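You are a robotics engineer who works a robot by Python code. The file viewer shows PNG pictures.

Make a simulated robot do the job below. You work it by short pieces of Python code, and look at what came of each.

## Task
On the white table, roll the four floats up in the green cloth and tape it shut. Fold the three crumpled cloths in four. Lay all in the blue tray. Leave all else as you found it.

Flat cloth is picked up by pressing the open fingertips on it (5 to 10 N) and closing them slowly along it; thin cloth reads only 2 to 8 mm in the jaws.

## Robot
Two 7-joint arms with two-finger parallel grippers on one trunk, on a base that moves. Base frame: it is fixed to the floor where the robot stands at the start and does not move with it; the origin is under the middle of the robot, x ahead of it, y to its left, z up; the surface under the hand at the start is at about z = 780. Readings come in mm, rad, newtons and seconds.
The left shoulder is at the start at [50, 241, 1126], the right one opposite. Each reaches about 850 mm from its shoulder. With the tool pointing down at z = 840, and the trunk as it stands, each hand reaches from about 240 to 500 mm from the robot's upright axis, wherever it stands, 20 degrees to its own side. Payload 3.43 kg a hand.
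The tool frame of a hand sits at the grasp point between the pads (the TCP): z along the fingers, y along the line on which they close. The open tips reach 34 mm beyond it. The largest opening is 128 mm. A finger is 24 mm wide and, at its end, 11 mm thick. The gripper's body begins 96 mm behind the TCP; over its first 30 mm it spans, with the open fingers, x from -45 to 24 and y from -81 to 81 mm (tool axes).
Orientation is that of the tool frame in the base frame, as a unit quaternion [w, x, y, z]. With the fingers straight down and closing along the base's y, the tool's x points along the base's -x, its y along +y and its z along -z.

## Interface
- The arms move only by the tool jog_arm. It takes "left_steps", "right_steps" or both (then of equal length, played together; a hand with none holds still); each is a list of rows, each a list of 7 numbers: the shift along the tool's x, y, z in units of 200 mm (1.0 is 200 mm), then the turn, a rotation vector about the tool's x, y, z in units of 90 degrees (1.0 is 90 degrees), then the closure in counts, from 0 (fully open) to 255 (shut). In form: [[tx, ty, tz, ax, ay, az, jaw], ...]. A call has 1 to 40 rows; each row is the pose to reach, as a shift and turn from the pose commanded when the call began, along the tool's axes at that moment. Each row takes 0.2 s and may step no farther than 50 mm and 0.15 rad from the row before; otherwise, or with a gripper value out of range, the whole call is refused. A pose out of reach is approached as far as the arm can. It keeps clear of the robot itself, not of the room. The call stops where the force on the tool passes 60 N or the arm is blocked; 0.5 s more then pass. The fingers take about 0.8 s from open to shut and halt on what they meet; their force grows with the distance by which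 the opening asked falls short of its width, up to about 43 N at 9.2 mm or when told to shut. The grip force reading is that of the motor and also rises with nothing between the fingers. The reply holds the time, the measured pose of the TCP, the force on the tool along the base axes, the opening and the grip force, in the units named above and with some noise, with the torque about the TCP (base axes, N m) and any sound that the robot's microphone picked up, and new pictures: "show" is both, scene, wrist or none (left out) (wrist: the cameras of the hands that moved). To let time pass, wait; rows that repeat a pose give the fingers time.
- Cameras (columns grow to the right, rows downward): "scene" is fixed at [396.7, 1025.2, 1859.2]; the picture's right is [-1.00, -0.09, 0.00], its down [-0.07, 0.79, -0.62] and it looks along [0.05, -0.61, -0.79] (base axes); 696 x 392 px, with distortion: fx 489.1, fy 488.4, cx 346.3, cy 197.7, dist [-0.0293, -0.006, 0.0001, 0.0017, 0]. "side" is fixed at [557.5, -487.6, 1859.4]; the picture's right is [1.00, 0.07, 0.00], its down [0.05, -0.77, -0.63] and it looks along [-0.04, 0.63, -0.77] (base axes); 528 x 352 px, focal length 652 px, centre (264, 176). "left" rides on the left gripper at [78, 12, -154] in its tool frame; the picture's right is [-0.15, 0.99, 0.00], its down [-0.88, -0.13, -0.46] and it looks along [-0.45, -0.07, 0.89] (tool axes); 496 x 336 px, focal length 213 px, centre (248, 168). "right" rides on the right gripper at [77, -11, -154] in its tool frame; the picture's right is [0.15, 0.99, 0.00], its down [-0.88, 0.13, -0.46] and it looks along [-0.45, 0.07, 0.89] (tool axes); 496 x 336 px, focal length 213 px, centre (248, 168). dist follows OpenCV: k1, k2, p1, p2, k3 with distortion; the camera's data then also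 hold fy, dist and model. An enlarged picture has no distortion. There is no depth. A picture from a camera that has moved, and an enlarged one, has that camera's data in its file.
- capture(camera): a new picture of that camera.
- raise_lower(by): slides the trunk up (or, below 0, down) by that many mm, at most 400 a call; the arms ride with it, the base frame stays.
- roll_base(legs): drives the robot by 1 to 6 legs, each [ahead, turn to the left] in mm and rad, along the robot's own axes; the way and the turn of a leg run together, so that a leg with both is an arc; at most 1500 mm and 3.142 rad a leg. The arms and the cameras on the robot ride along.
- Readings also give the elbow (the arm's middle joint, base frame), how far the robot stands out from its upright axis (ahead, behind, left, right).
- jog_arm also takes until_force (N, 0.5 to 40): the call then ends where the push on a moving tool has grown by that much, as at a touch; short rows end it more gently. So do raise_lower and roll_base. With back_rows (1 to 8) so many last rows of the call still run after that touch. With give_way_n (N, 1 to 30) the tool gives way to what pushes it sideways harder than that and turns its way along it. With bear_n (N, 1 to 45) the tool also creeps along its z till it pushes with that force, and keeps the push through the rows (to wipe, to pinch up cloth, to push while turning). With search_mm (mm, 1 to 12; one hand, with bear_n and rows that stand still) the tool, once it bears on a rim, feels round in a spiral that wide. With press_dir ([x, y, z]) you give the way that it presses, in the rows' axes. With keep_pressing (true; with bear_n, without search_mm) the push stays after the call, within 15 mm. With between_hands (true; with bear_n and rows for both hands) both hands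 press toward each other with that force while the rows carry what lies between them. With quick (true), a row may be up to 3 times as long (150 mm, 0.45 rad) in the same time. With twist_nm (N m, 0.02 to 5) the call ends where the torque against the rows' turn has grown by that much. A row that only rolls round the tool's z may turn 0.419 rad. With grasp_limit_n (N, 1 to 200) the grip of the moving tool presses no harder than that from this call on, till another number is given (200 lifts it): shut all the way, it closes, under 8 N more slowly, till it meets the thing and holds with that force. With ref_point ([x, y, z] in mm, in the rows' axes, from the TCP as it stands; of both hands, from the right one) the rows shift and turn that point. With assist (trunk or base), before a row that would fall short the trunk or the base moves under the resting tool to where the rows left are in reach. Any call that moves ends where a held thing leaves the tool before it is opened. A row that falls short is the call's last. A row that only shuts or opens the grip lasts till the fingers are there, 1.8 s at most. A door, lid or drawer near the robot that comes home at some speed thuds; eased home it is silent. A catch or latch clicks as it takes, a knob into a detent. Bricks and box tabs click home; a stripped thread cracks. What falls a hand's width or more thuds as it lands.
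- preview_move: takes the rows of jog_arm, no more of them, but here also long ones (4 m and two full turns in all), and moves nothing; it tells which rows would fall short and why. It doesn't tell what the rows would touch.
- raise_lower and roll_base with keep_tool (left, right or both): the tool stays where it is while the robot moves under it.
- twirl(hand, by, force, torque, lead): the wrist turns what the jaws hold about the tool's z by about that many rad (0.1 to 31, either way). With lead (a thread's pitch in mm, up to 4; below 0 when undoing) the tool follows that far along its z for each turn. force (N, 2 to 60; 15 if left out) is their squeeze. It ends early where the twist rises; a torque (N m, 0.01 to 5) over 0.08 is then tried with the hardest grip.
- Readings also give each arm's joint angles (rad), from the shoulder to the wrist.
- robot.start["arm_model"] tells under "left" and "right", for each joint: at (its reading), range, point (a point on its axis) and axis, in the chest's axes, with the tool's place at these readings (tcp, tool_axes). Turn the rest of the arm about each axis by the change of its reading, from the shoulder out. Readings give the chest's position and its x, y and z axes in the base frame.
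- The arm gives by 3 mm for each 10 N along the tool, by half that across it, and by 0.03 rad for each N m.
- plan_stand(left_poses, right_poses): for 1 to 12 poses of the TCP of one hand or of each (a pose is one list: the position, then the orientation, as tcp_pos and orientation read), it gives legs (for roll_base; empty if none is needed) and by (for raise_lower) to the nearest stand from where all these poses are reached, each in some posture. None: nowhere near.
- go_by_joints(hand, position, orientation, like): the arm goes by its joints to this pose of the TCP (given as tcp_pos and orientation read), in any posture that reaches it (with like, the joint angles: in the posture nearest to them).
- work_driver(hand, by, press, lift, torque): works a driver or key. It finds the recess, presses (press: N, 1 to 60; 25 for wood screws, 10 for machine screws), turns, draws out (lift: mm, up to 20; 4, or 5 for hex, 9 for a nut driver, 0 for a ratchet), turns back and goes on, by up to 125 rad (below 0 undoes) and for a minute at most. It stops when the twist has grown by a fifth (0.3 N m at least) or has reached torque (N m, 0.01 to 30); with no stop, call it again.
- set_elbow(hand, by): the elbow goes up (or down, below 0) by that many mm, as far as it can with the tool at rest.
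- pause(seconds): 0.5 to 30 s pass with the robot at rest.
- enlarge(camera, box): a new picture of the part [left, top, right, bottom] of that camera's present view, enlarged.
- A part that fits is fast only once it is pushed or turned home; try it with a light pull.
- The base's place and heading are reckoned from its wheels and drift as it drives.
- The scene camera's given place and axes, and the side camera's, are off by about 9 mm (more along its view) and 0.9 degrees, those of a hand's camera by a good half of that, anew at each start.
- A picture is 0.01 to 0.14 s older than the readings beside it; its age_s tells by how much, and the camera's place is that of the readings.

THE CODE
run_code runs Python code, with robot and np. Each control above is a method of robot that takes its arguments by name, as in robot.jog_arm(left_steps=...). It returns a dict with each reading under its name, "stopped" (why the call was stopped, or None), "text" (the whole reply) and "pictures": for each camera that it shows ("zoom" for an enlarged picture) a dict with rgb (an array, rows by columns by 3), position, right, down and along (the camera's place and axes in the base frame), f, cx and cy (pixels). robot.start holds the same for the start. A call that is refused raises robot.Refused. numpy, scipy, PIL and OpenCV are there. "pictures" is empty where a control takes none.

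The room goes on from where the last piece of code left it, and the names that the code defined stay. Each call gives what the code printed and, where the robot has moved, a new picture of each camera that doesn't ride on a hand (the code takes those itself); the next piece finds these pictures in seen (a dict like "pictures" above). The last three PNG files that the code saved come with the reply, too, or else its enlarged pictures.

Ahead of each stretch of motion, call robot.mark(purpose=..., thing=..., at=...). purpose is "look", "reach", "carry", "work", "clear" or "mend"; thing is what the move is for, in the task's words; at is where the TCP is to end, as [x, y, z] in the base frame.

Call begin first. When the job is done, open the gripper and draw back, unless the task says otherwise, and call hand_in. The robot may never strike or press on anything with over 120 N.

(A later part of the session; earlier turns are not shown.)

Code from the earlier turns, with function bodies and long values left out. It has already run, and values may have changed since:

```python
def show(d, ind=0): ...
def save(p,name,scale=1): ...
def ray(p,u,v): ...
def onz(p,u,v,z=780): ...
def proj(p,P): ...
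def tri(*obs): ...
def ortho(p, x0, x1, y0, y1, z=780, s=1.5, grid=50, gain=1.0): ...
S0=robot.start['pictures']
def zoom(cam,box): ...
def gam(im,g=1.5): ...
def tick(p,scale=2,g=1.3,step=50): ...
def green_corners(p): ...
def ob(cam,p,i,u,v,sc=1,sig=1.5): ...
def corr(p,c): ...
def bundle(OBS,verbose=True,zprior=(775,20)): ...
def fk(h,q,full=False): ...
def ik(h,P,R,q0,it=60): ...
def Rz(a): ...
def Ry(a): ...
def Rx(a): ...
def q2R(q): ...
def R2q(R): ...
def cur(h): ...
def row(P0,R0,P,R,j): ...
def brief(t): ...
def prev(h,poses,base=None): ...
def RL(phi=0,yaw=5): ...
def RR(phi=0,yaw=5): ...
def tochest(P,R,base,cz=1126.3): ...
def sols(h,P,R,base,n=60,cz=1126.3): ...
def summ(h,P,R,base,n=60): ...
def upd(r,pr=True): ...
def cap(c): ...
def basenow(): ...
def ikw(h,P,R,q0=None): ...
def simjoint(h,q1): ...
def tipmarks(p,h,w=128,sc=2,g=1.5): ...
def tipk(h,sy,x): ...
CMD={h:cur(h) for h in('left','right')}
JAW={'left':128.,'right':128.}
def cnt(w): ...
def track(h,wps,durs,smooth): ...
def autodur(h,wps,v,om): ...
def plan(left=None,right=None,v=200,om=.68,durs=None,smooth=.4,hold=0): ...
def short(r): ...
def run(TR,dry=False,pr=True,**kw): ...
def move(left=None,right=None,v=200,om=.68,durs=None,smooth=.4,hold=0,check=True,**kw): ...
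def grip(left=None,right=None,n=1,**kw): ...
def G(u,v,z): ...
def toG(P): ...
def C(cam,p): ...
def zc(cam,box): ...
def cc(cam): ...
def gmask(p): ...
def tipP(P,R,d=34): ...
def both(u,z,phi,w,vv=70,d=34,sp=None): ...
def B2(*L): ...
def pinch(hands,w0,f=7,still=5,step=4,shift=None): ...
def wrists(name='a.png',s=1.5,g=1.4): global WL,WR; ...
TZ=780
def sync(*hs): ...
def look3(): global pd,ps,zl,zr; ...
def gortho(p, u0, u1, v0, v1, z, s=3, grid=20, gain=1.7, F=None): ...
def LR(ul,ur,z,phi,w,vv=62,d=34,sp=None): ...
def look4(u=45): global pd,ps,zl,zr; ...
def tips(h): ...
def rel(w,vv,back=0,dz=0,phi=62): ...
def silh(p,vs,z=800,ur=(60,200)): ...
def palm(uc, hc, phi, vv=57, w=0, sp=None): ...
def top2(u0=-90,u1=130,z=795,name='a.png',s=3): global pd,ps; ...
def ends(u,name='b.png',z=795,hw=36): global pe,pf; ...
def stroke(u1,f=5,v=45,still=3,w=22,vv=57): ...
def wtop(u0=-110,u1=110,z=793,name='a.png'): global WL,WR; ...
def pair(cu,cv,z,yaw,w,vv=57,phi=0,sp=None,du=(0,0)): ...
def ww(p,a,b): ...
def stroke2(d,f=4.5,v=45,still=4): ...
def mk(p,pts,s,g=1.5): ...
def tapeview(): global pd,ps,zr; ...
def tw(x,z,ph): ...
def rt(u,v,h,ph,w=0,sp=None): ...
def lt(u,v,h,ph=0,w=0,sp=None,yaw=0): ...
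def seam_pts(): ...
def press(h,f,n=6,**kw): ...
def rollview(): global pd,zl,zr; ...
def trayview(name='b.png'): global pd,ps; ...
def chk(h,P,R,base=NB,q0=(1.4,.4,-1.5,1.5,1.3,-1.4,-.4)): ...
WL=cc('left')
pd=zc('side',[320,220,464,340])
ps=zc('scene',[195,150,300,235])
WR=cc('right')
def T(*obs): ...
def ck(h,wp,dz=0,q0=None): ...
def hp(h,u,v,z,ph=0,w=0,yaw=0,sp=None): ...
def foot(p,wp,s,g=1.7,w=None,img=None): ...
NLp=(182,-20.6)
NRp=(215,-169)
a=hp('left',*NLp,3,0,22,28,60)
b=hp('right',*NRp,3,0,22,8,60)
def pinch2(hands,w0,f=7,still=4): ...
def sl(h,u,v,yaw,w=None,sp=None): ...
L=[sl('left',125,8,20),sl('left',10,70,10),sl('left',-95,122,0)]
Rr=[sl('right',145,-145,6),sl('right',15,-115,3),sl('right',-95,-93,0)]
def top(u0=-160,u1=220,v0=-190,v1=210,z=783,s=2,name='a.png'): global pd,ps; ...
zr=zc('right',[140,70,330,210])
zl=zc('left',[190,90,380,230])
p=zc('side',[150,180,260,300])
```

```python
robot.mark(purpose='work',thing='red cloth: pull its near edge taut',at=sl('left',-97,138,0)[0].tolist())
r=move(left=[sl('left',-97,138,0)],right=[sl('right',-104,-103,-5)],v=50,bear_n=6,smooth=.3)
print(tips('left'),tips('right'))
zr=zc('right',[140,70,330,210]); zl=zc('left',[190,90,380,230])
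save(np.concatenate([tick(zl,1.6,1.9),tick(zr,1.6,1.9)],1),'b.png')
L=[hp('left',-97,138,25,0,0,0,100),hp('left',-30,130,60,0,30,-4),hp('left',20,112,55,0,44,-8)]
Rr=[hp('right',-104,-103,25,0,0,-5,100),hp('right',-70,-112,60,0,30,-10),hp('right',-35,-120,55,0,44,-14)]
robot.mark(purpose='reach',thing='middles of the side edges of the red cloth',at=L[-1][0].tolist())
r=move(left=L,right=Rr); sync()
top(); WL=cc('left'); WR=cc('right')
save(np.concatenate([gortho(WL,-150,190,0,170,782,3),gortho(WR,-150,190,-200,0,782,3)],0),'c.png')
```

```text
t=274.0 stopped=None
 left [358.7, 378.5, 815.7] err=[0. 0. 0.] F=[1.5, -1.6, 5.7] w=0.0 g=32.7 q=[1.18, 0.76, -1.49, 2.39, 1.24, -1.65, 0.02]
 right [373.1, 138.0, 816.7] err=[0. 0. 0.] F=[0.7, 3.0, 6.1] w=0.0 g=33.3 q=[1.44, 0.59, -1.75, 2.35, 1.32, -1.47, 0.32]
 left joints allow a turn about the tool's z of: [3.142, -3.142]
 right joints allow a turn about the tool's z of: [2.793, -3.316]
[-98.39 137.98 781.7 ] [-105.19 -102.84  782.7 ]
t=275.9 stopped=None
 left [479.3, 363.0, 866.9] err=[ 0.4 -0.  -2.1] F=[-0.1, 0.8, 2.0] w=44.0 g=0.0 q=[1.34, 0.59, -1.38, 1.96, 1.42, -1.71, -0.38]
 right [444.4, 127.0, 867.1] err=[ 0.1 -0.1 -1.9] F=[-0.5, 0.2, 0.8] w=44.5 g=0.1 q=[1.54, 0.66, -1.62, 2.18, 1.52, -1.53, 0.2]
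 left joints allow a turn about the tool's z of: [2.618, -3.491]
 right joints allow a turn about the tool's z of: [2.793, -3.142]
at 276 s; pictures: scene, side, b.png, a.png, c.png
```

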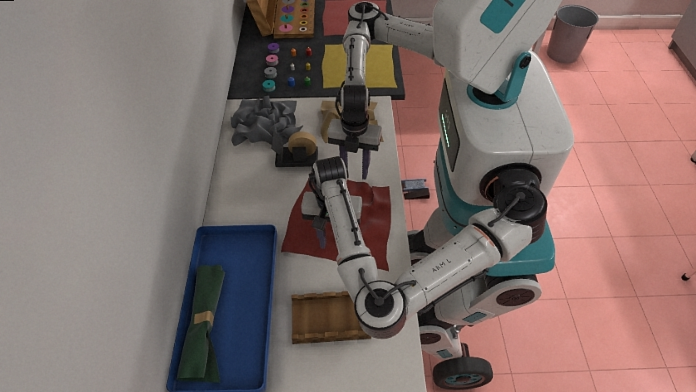

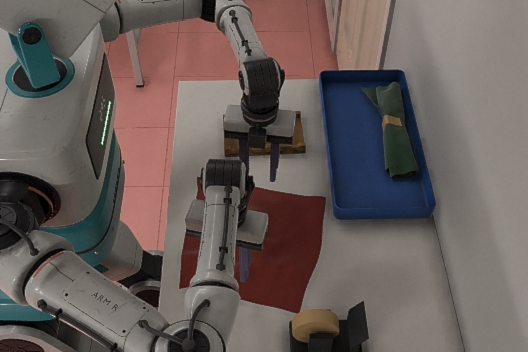

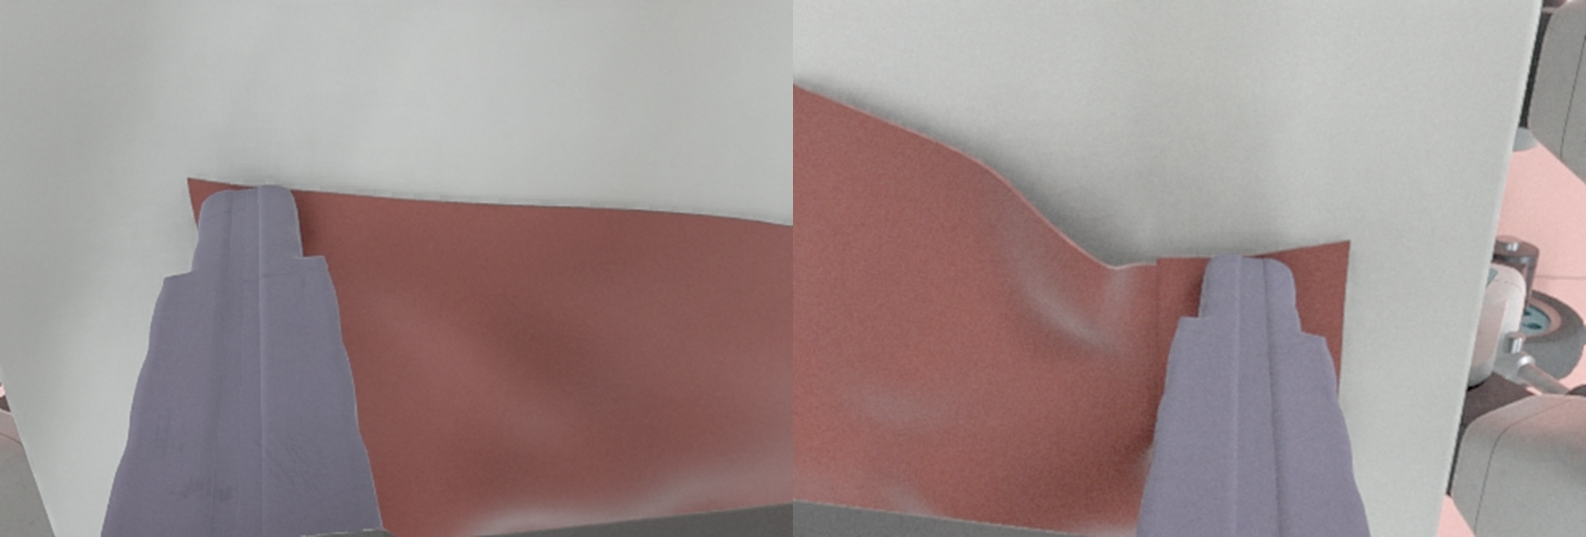

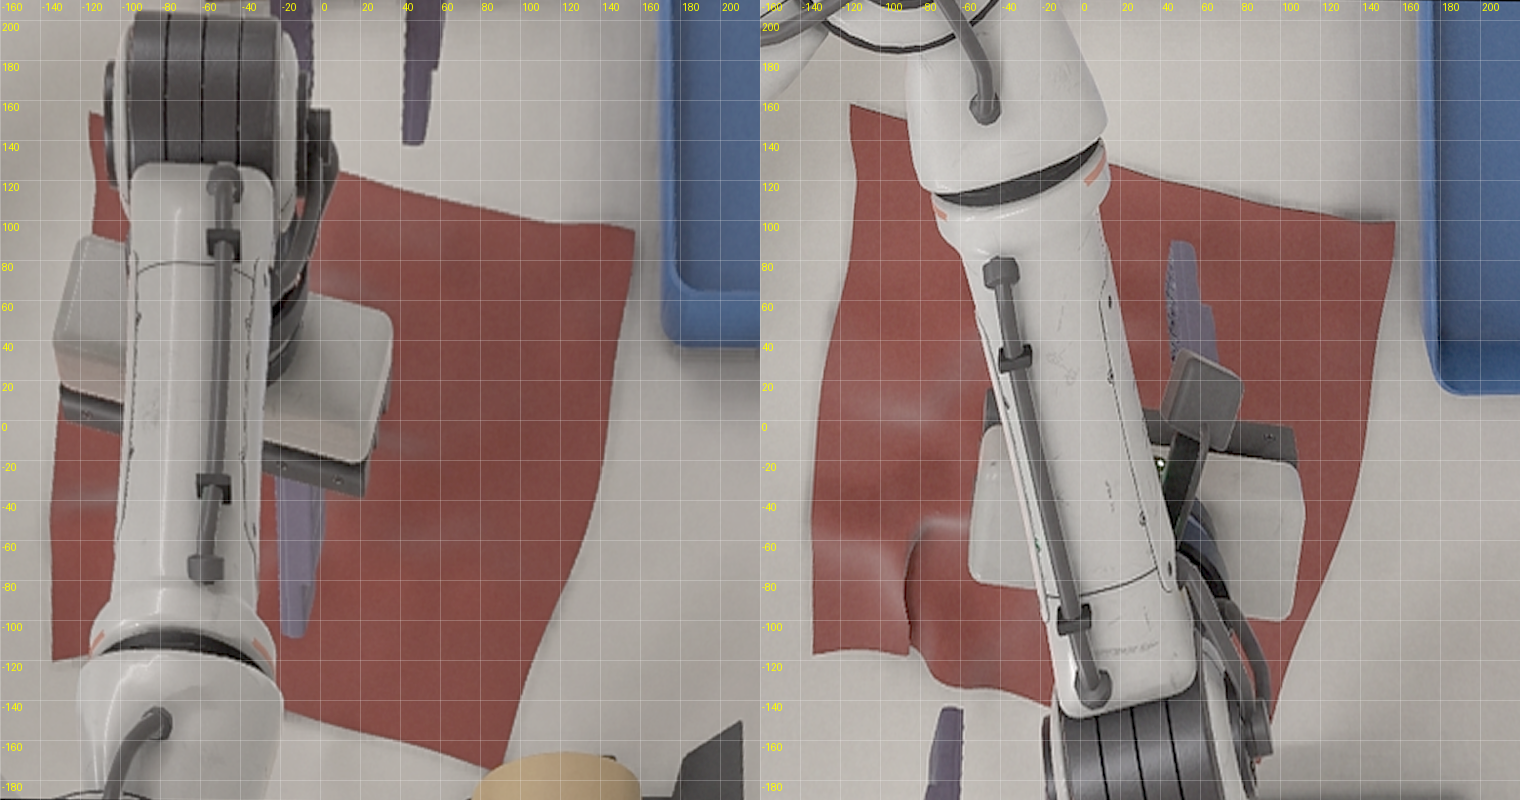

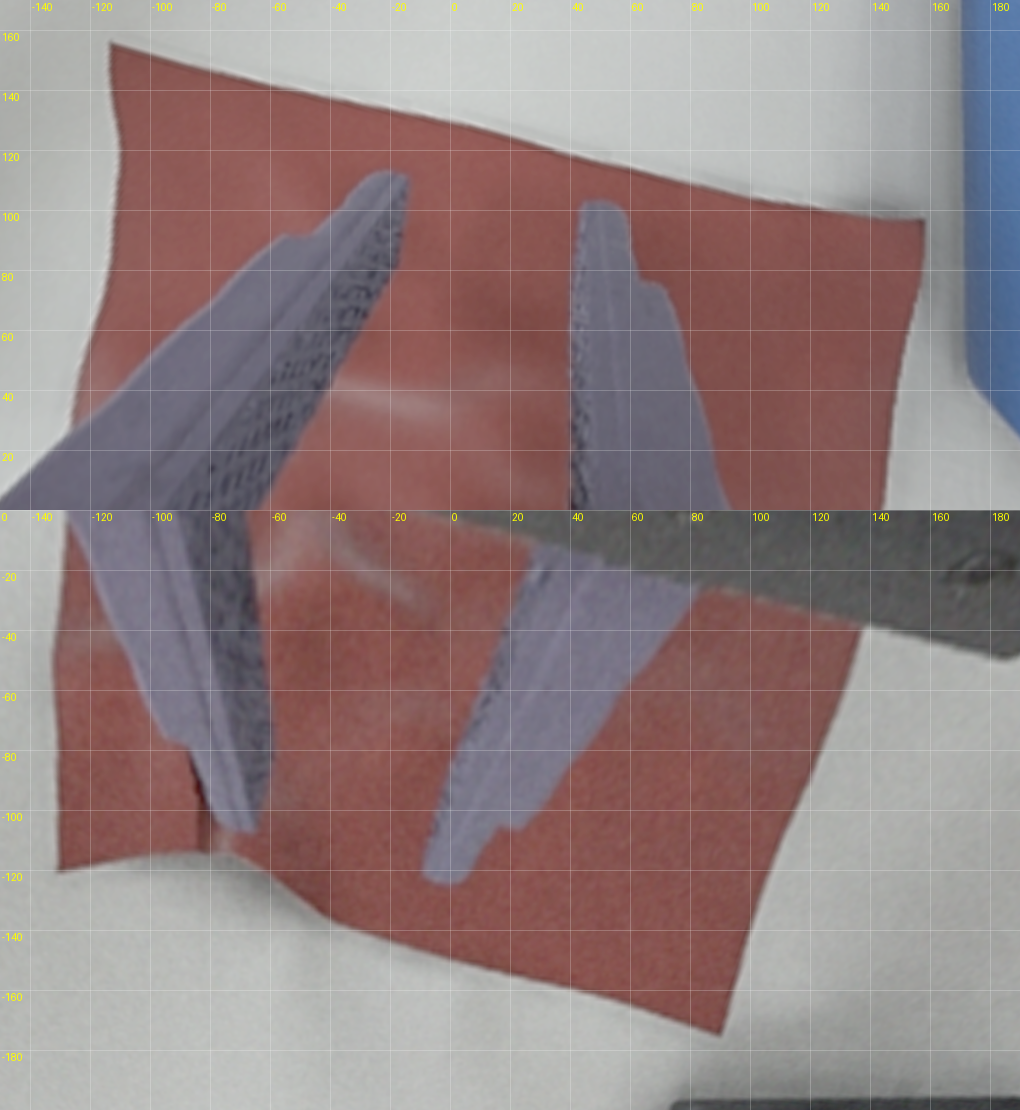

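```python
a=hp('left',18.8,114.3,3,0,44,-12,90); b=hp('right',-39.4,-123,4,0,44,-16,90)
robot.mark(purpose='reach',thing='middles of the side edges of the red cloth',at=a[0].tolist())
r=move(left=[hp('left',18.8,114.3,22,0,44,-12,120),a],right=[hp('right',-39.4,-123,22,0,44,-16,120),b],smooth=.3,pr=False)
def pinch3(hands,ws,f=8,still=4):
    return run({h:[(*CMD[h],JAW[h])]*still+[(*CMD[h],w) for w in ws] for h in hands},bear_n=f)
r=pinch3(['left','right'],[36,26,14,0,0])
zl=zc('left',[150,80,350,215]); zr=zc('right',[150,80,350,215])
save(np.concatenate([tick(zl,1.5,1.8),tick(zr,1.5,1.8)],1),'b.png'); top()
```

```text
t=284.9 stopped=None
 left [477.9, 365.4, 815.7] err=[0. 0. 0.] F=[2.4, 1.1, 7.8] w=2.8 g=9.9 q=[1.25, 0.61, -1.44, 1.95, 1.3, -1.61, -0.48]
 right [440.4, 124.1, 816.0] err=[0. 0. 0.] F=[0.0, 0.8, 8.2] w=3.0 g=5.8 q=[1.45, 0.67, -1.72, 2.18, 1.36, -1.44, 0.25]
 left_mean force: [1.85, 0.85, 7.56]
 right_mean force: [-0.17, 0.8, 7.75]
 left joints allow a turn about the tool's z of: [2.443, -3.665]
 right joints allow a turn about the tool's z of: [2.793, -3.316]
at 285 s; pictures: scene, side, b.png, a.png
```

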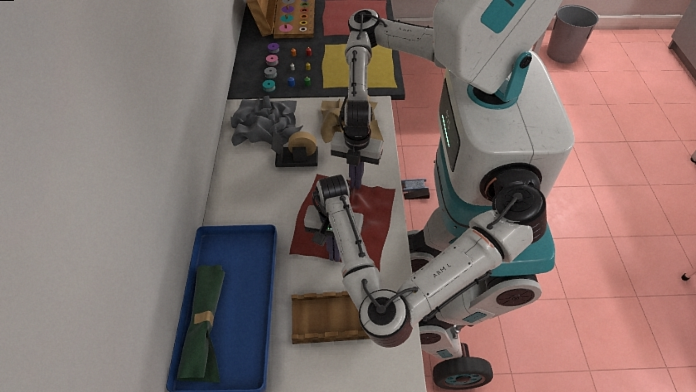

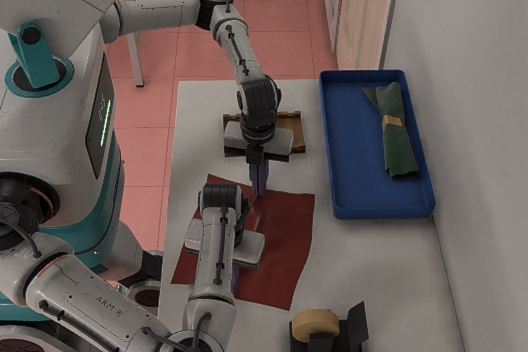

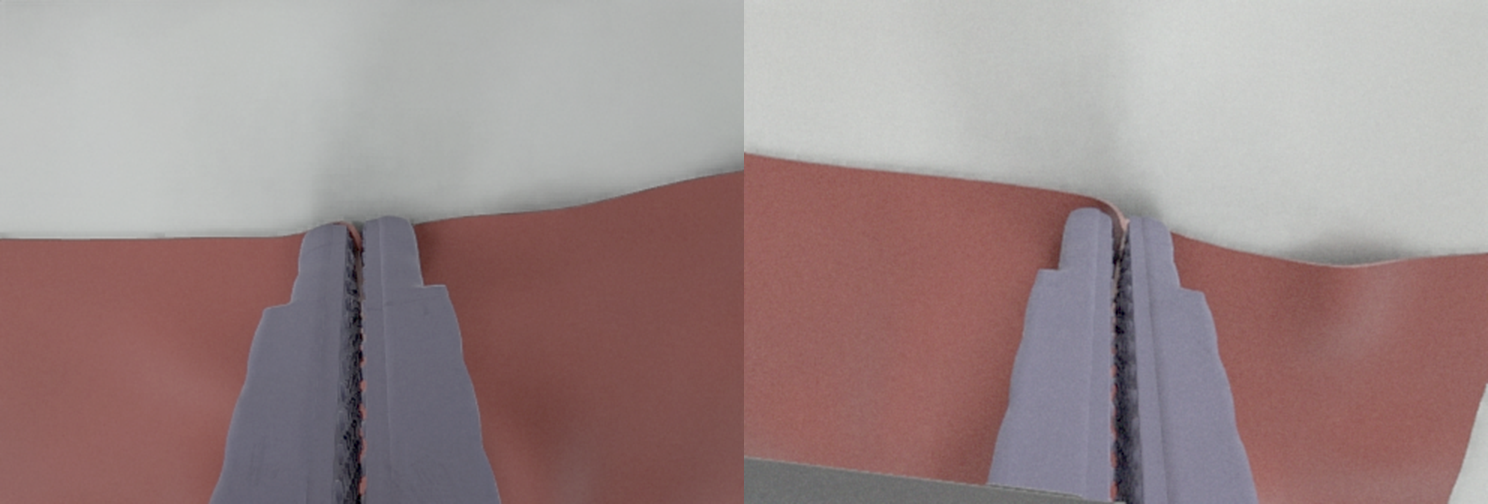

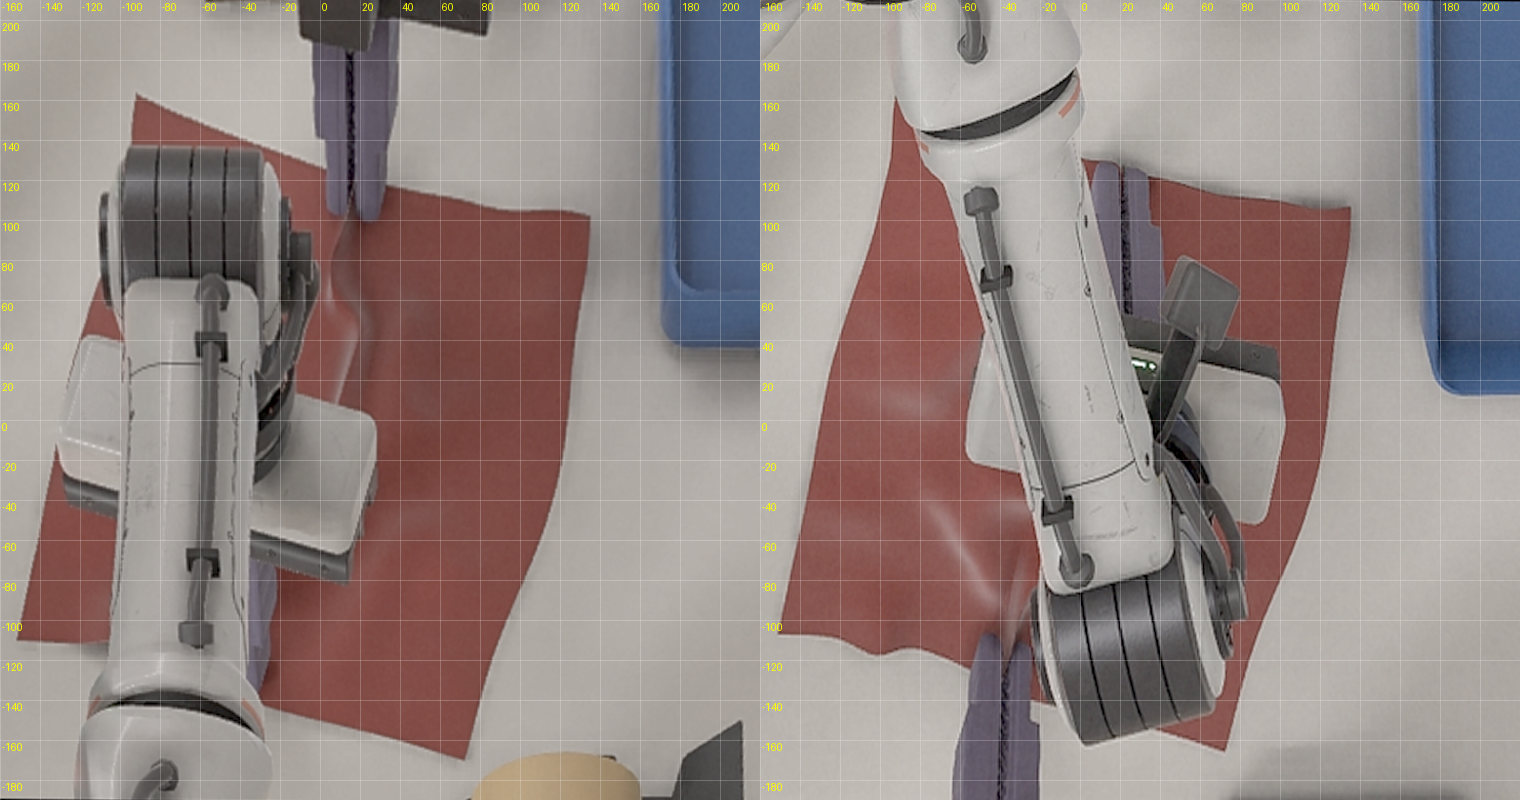

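```python
def pr(cu,cv,h,yaw,vv,ph=0,w=0,sp=None): return pair(cu,cv,TZ+h,yaw,w,vv,ph,sp)
for u,ph in((90,-20),(90,-30),(70,-25)):
    a,b=pr(u,15,8,0,125.5,ph); print(u,ph,ck('left',a),ck('right',b))
W=[pr(-14,-2,45,-12,124,0,0,110),pr(-45,12,125,-3,125.5,0,0,160),pr(-60,15,132,0,125.5,0,0,100)]
robot.mark(purpose='work',thing='red cloth: first fold',at=W[-1][0][0].tolist())
r=move(**B2(*W)); sync()
def ov(name='a.png',u=0,v=15,z=840,s=1.4):
    a=proj(C('side',S0['side']),G(u,v,z)); b=proj(C('scene',S0['scene']),G(u,v,z))
    global pd,ps
    def bx(c,w,h,W,H):
        x=min(max(c[0]-w,0),W-2*w); y=min(max(c[1]-h,0),H-2*h); return [x,y,x+2*w,y+2*h]
    pd=zc('side',bx(a,135,90,528,352)); ps=zc('scene',bx(b,110,62,696,392))
    save(np.concatenate([tick(pd,s,1.8),tick(ps,s*pd['rgb'].shape[0]/ps['rgb'].shape[0],1.8)[:int(s*pd['rgb'].shape[0])]],1),name)
wrists('b.png',1.5,1.6)
try: ov(u=-50)
except Exception as e: print(e)
```

```text
90 -20 l e=0.000 m=0.32 q=[1.42, 0.39, -1.6, 1.19, 1.72, -1.69, -0.78] r e=0.000 m=0.33 q=[1.42, 0.33, -1.59, 1.17, 1.73, -1.68, -0.71]
90 -30 l e=0.001 m=0.18 q=[1.41, 0.24, -1.62, 0.85, 1.81, -1.83, -0.95] r e=0.001 m=0.19 q=[1.4, 0.18, -1.61, 0.83, 1.82, -1.82, -0.89]
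70 -25 l e=0.000 m=0.27 q=[1.41, 0.38, -1.6, 1.17, 1.77, -1.74, -0.78] r e=0.000 m=0.28 q=[1.4, 0.32, -1.59, 1.15, 1.78, -1.73, -0.72]
t=287.2 stopped=None
 left [396.8, 384.8, 943.2] err=[ 0.1  0.3 -2.8] F=[2.0, 1.6, 1.3] w=2.8 g=9.2 q=[1.5, 0.73, -1.29, 2.27, 1.69, -1.79, -0.03]
 right [418.9, 134.4, 943.6] err=[ 0.3 -0.  -2.4] F=[0.9, 0.6, 0.0] w=3.0 g=5.6 q=[1.68, 0.63, -1.48, 2.24, 1.74, -1.64, 0.06]
 left joints allow a turn about the tool's z of: [2.967, -2.967]
 right joints allow a turn about the tool's z of: [2.967, -2.967]
at 288 s; pictures: scene, side, b.png, a.png
```

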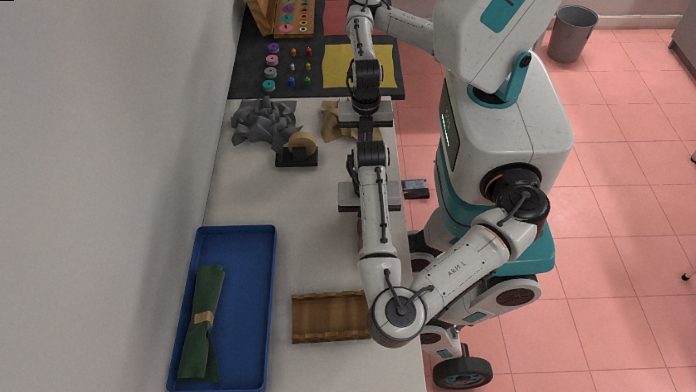

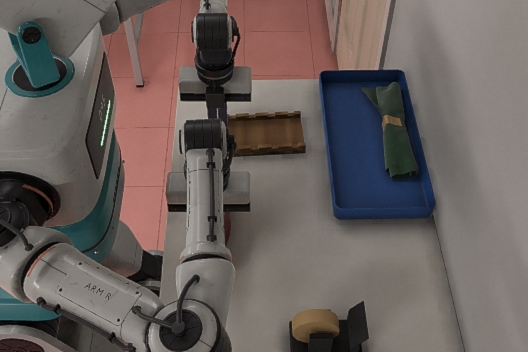

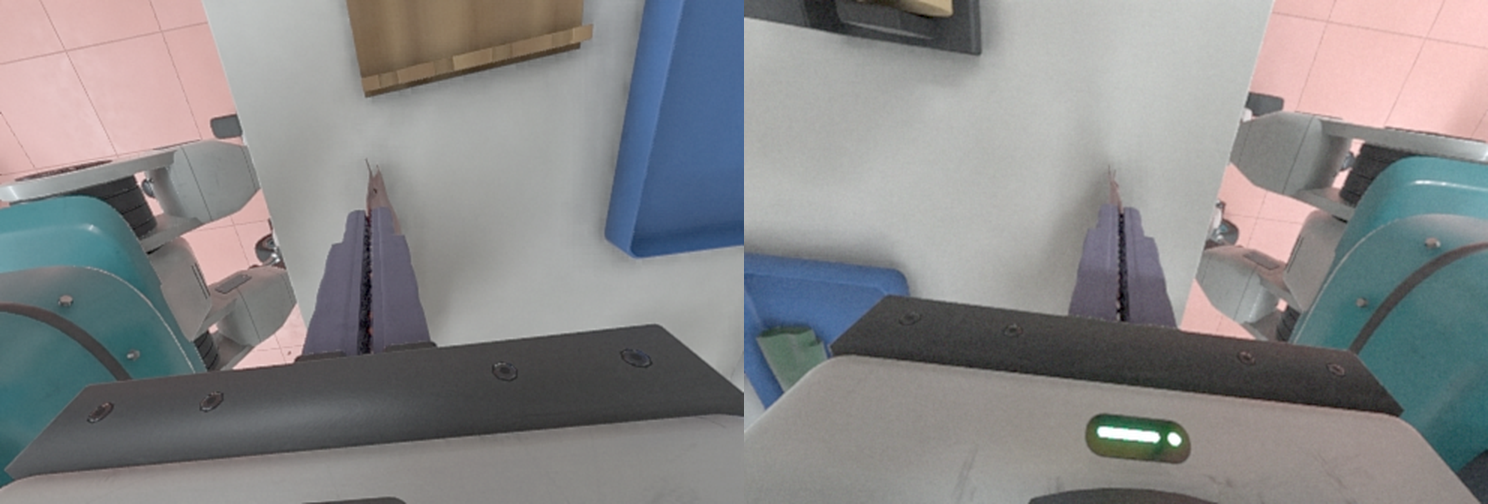

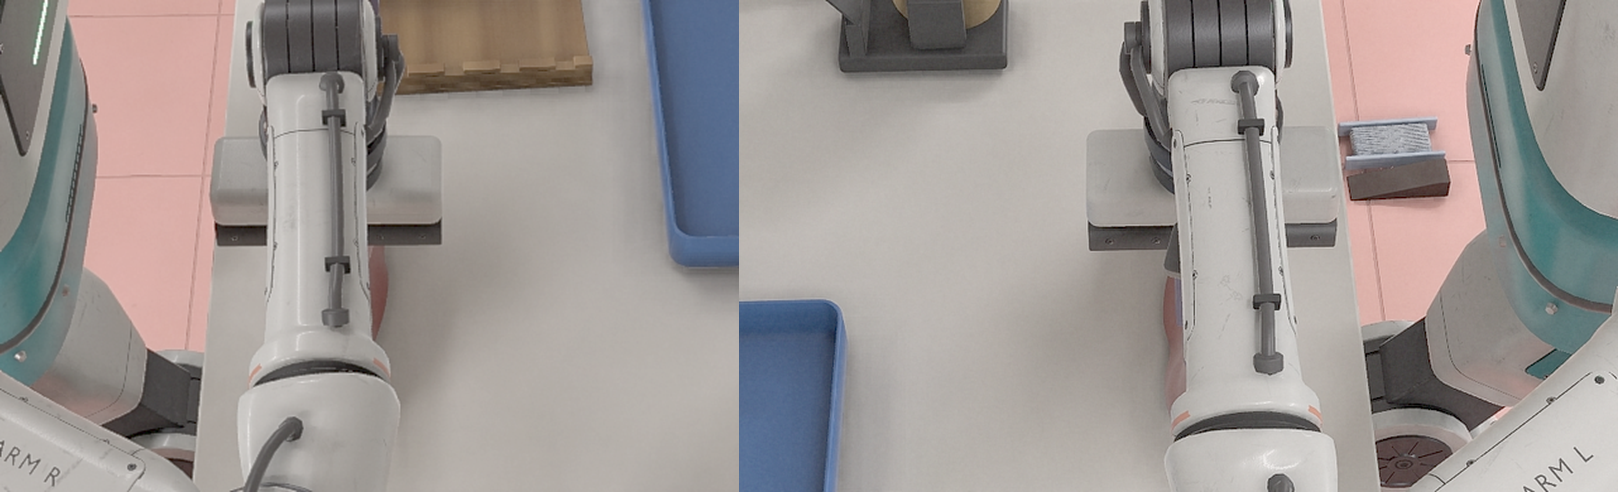

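```python
save(S0['scene']['rgb'][150:230,370:470],'c.png',4)
W=[pr(-35,15,110,0,126.5,-2,0,140),pr(12,15,84,0,126.5,-8,0,140),pr(62,15,36,0,126.5,-16,0,140),pr(92,15,10,0,126.5,-22,0,100)]
robot.mark(purpose='work',thing='red cloth: first fold',at=W[-1][0][0].tolist())
r=move(**B2(*W))
wrists('b.png',1.5,1.6); top()
```

```text
t=290.4 stopped=None
 left [561.4, 399.5, 822.1] err=[ 0.7 -0.3  0.6] F=[1.7, -1.2, 0.3] w=2.8 g=9.8 q=[1.34, 0.36, -1.43, 1.13, 1.61, -1.8, -0.8]
 right [582.4, 148.9, 822.3] err=[-0.4  1.1  0.8] F=[0.8, 0.6, 1.1] w=3.0 g=6.3 q=[1.43, 0.3, -1.61, 1.1, 1.76, -1.71, -0.75]
 left joints allow a turn about the tool's z of: [2.094, -3.84]
 right joints allow a turn about the tool's z of: [3.84, -2.269]
at 290 s; pictures: scene, side, c.png, b.png, a.png
```

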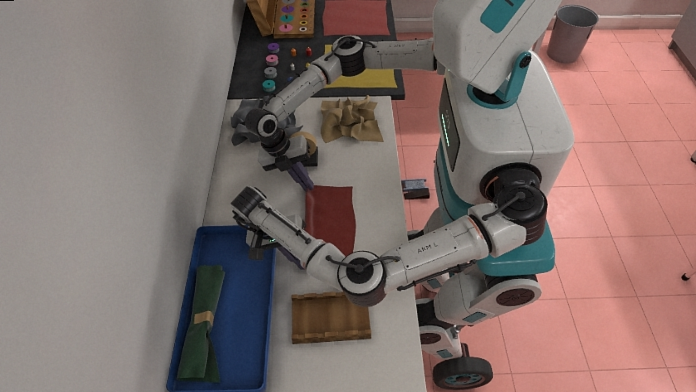

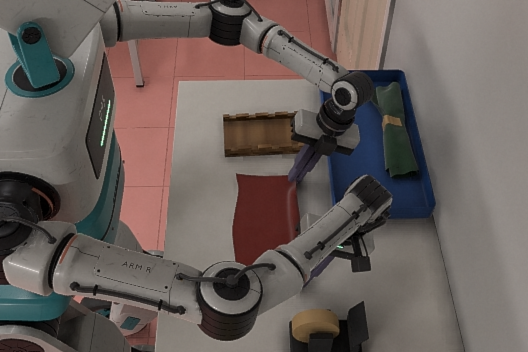

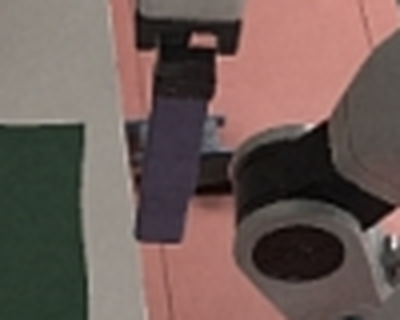

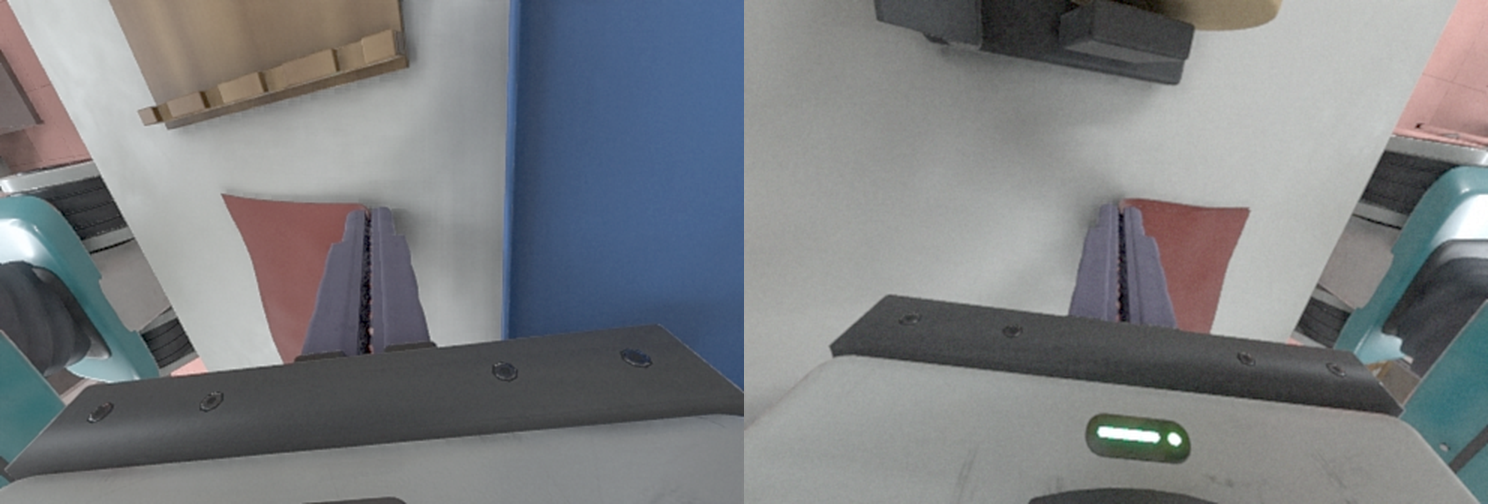

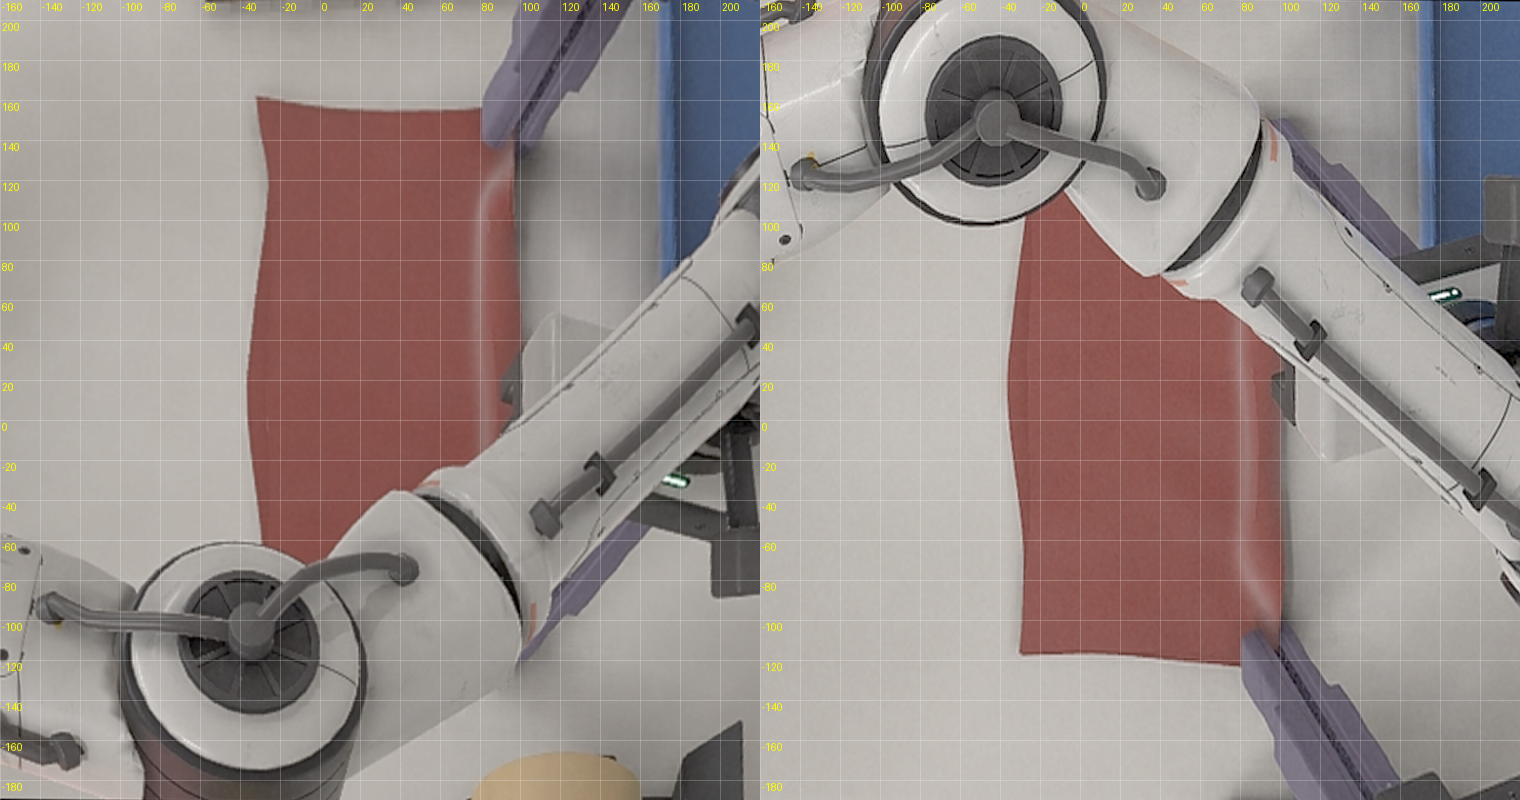

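```python
robot.mark(purpose='clear',thing='red cloth',at=pr(112,15,42,0,126.5,-20,24)[0][0].tolist())
r=move(**B2(pr(95,15,12,0,126.5,-22,20,30)),smooth=.2,hold=1,pr=False)
W=[pr(114,15,42,0,126,-18,26,90),pr(90,16,62,-25,105,-6,40),pr(58,17,62,-60,76,0,48),pr(37,18,48,-90,59,0,48)]
robot.mark(purpose='reach',thing='middle line of the half-folded red cloth',at=W[-1][0][0].tolist())
r=move(**B2(*W),om=.72)
wrists('b.png',1.5,1.6); top()
save(np.concatenate([gortho(WR,-80,40,-150,180,783,3),gortho(WL,40,160,-150,180,783,3)],1),'c.png')
```

```text
t=295.0 stopped=None
 left [563.1, 275.9, 862.5] err=[ 0.3 -0.1  0.5] F=[1.2, 0.8, 2.0] w=47.2 g=0.1 q=[1.44, 0.24, -1.49, 1.48, 1.44, -1.61, -1.92]
 right [444.5, 265.3, 861.6] err=[-0.7 -0.4 -0.4] F=[1.5, 1.2, -0.4] w=48.0 g=0.1 q=[1.56, 0.19, -1.66, 1.84, 1.54, -1.49, 1.66]
 left joints allow a turn about the tool's z of: [1.047, -2.967]
 right joints allow a turn about the tool's z of: [1.396, -2.618]
at 295 s; pictures: scene, side, b.png, a.png, c.png
```

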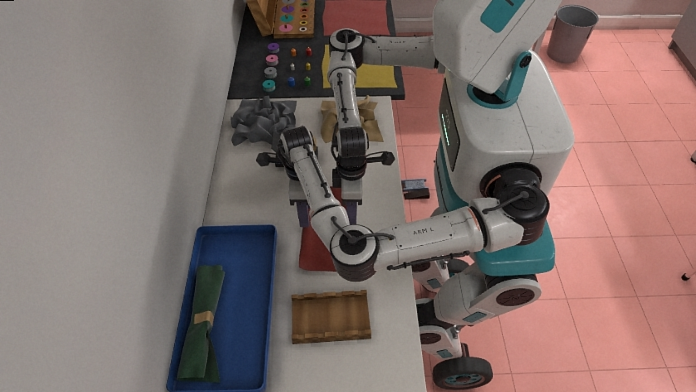

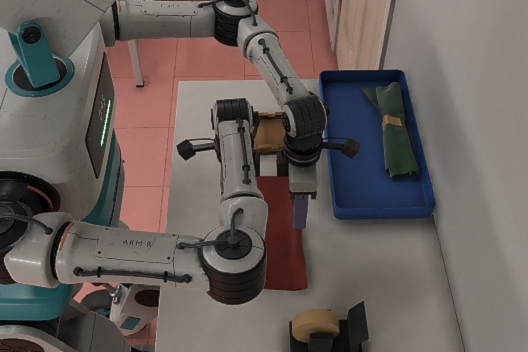

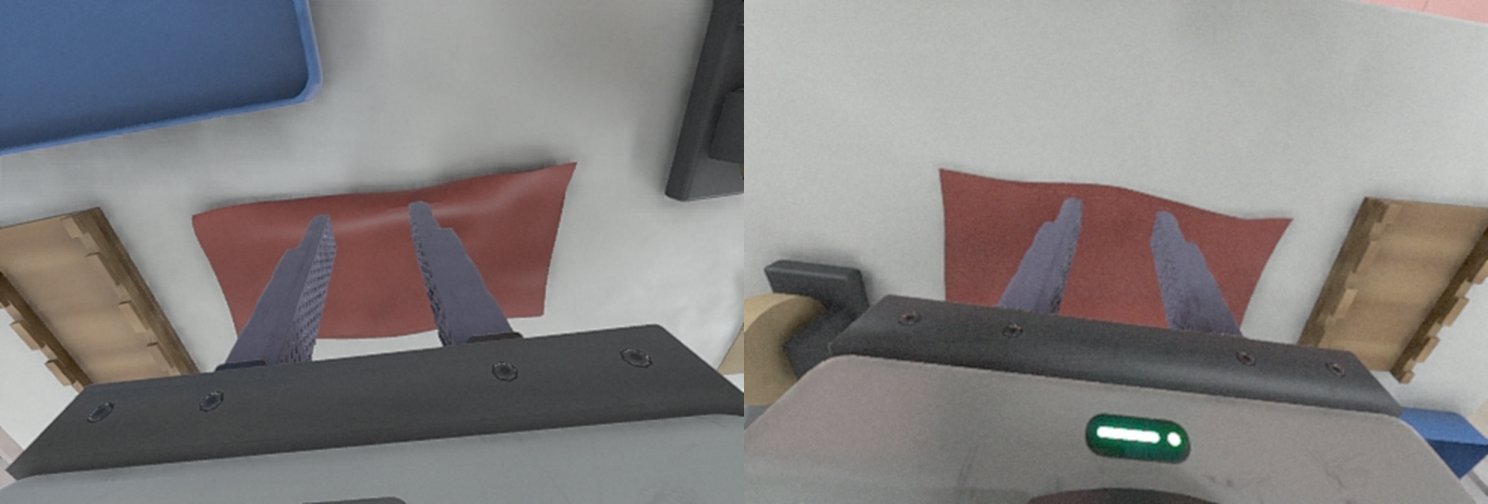

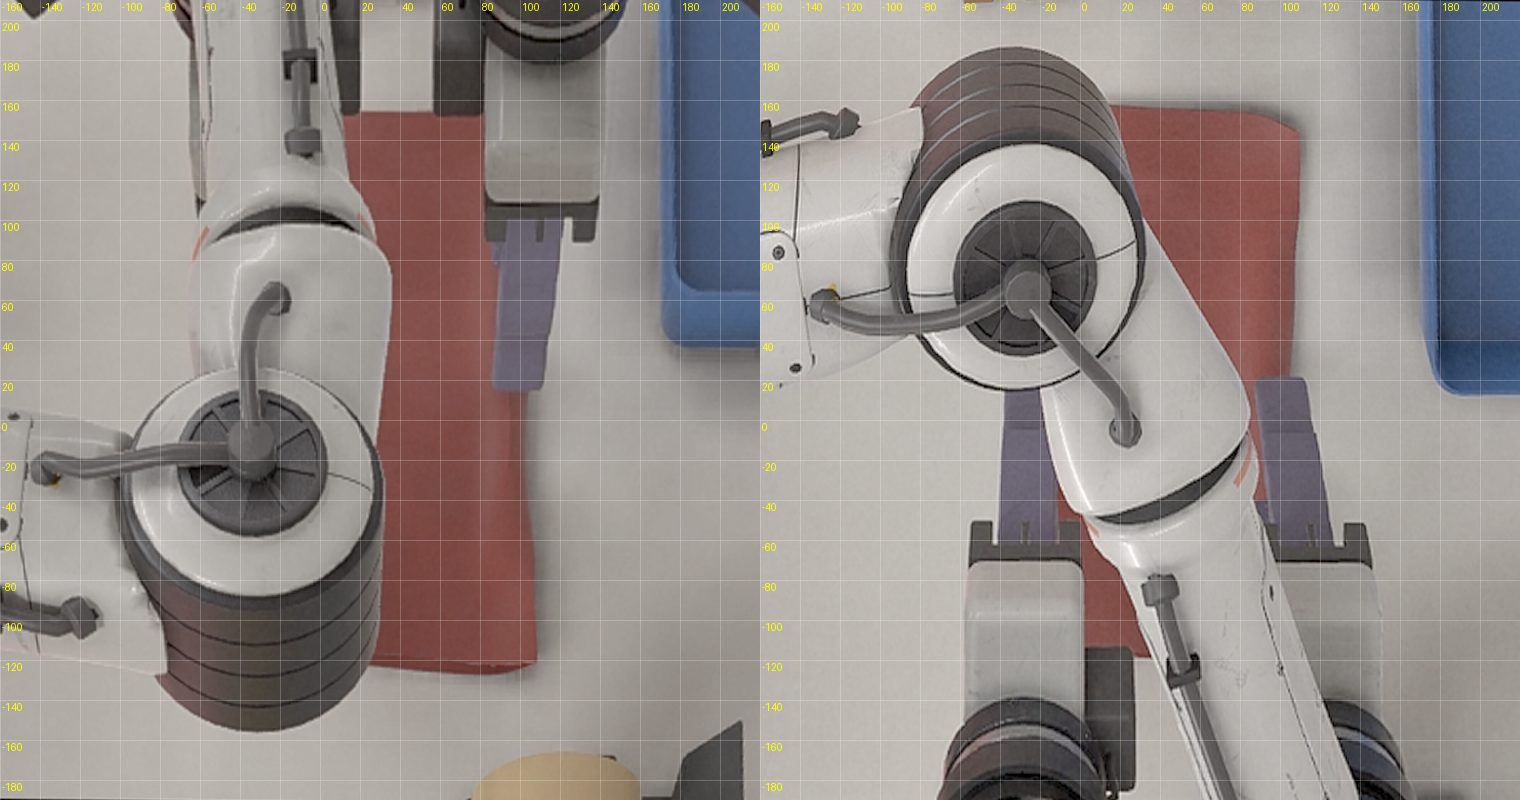

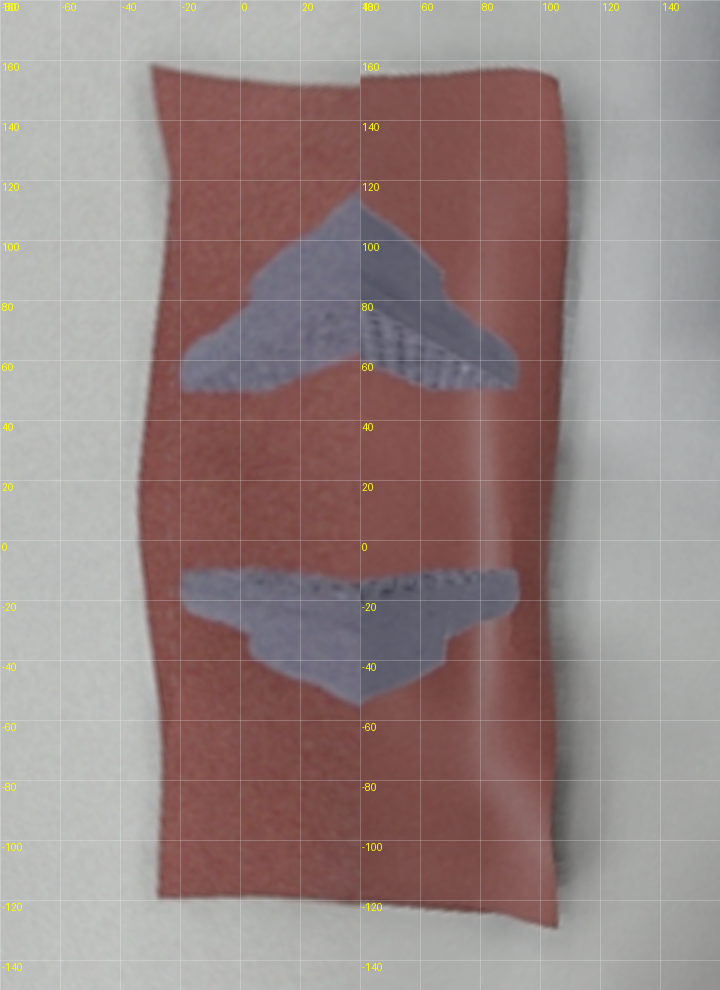

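```python
W=[pr(38,17,22,-90,56.5,0,50,110),pr(38,17,5,-90,56.5,0,50,70)]
robot.mark(purpose='reach',thing='middle line of the half-folded red cloth',at=W[-1][0][0].tolist())
r=move(**B2(*W),smooth=.3,pr=False)
r=pinch3(['left','right'],[40,28,14,0],f=8)
wrists('b.png',1.5,1.6)
zl=zc('left',[150,80,350,215]); zr=zc('right',[150,80,350,215])
save(np.concatenate([tick(zl,1.5,1.8),tick(zr,1.5,1.8)],1),'a.png')
```

```text
t=304.4 stopped=None
 left [562.5, 273.5, 815.9] err=[0. 0. 0.] F=[-0.8, 0.8, 9.2] w=7.0 g=31.0 q=[1.36, 0.22, -1.53, 1.44, 1.36, -1.54, -1.93]
 right [448.5, 265.1, 816.9] err=[0. 0. 0.] F=[1.7, 1.5, 7.2] w=4.0 g=8.7 q=[1.48, 0.19, -1.72, 1.81, 1.44, -1.43, 1.64]
 left_mean force: [-0.2, 0.45, 7.38]
 right_mean force: [0.7, 1.18, 7.48]
 left joints allow a turn about the tool's z of: [1.047, -2.967]
 right joints allow a turn about the tool's z of: [1.396, -2.618]
at 304 s; pictures: scene, side, b.png, a.png
```

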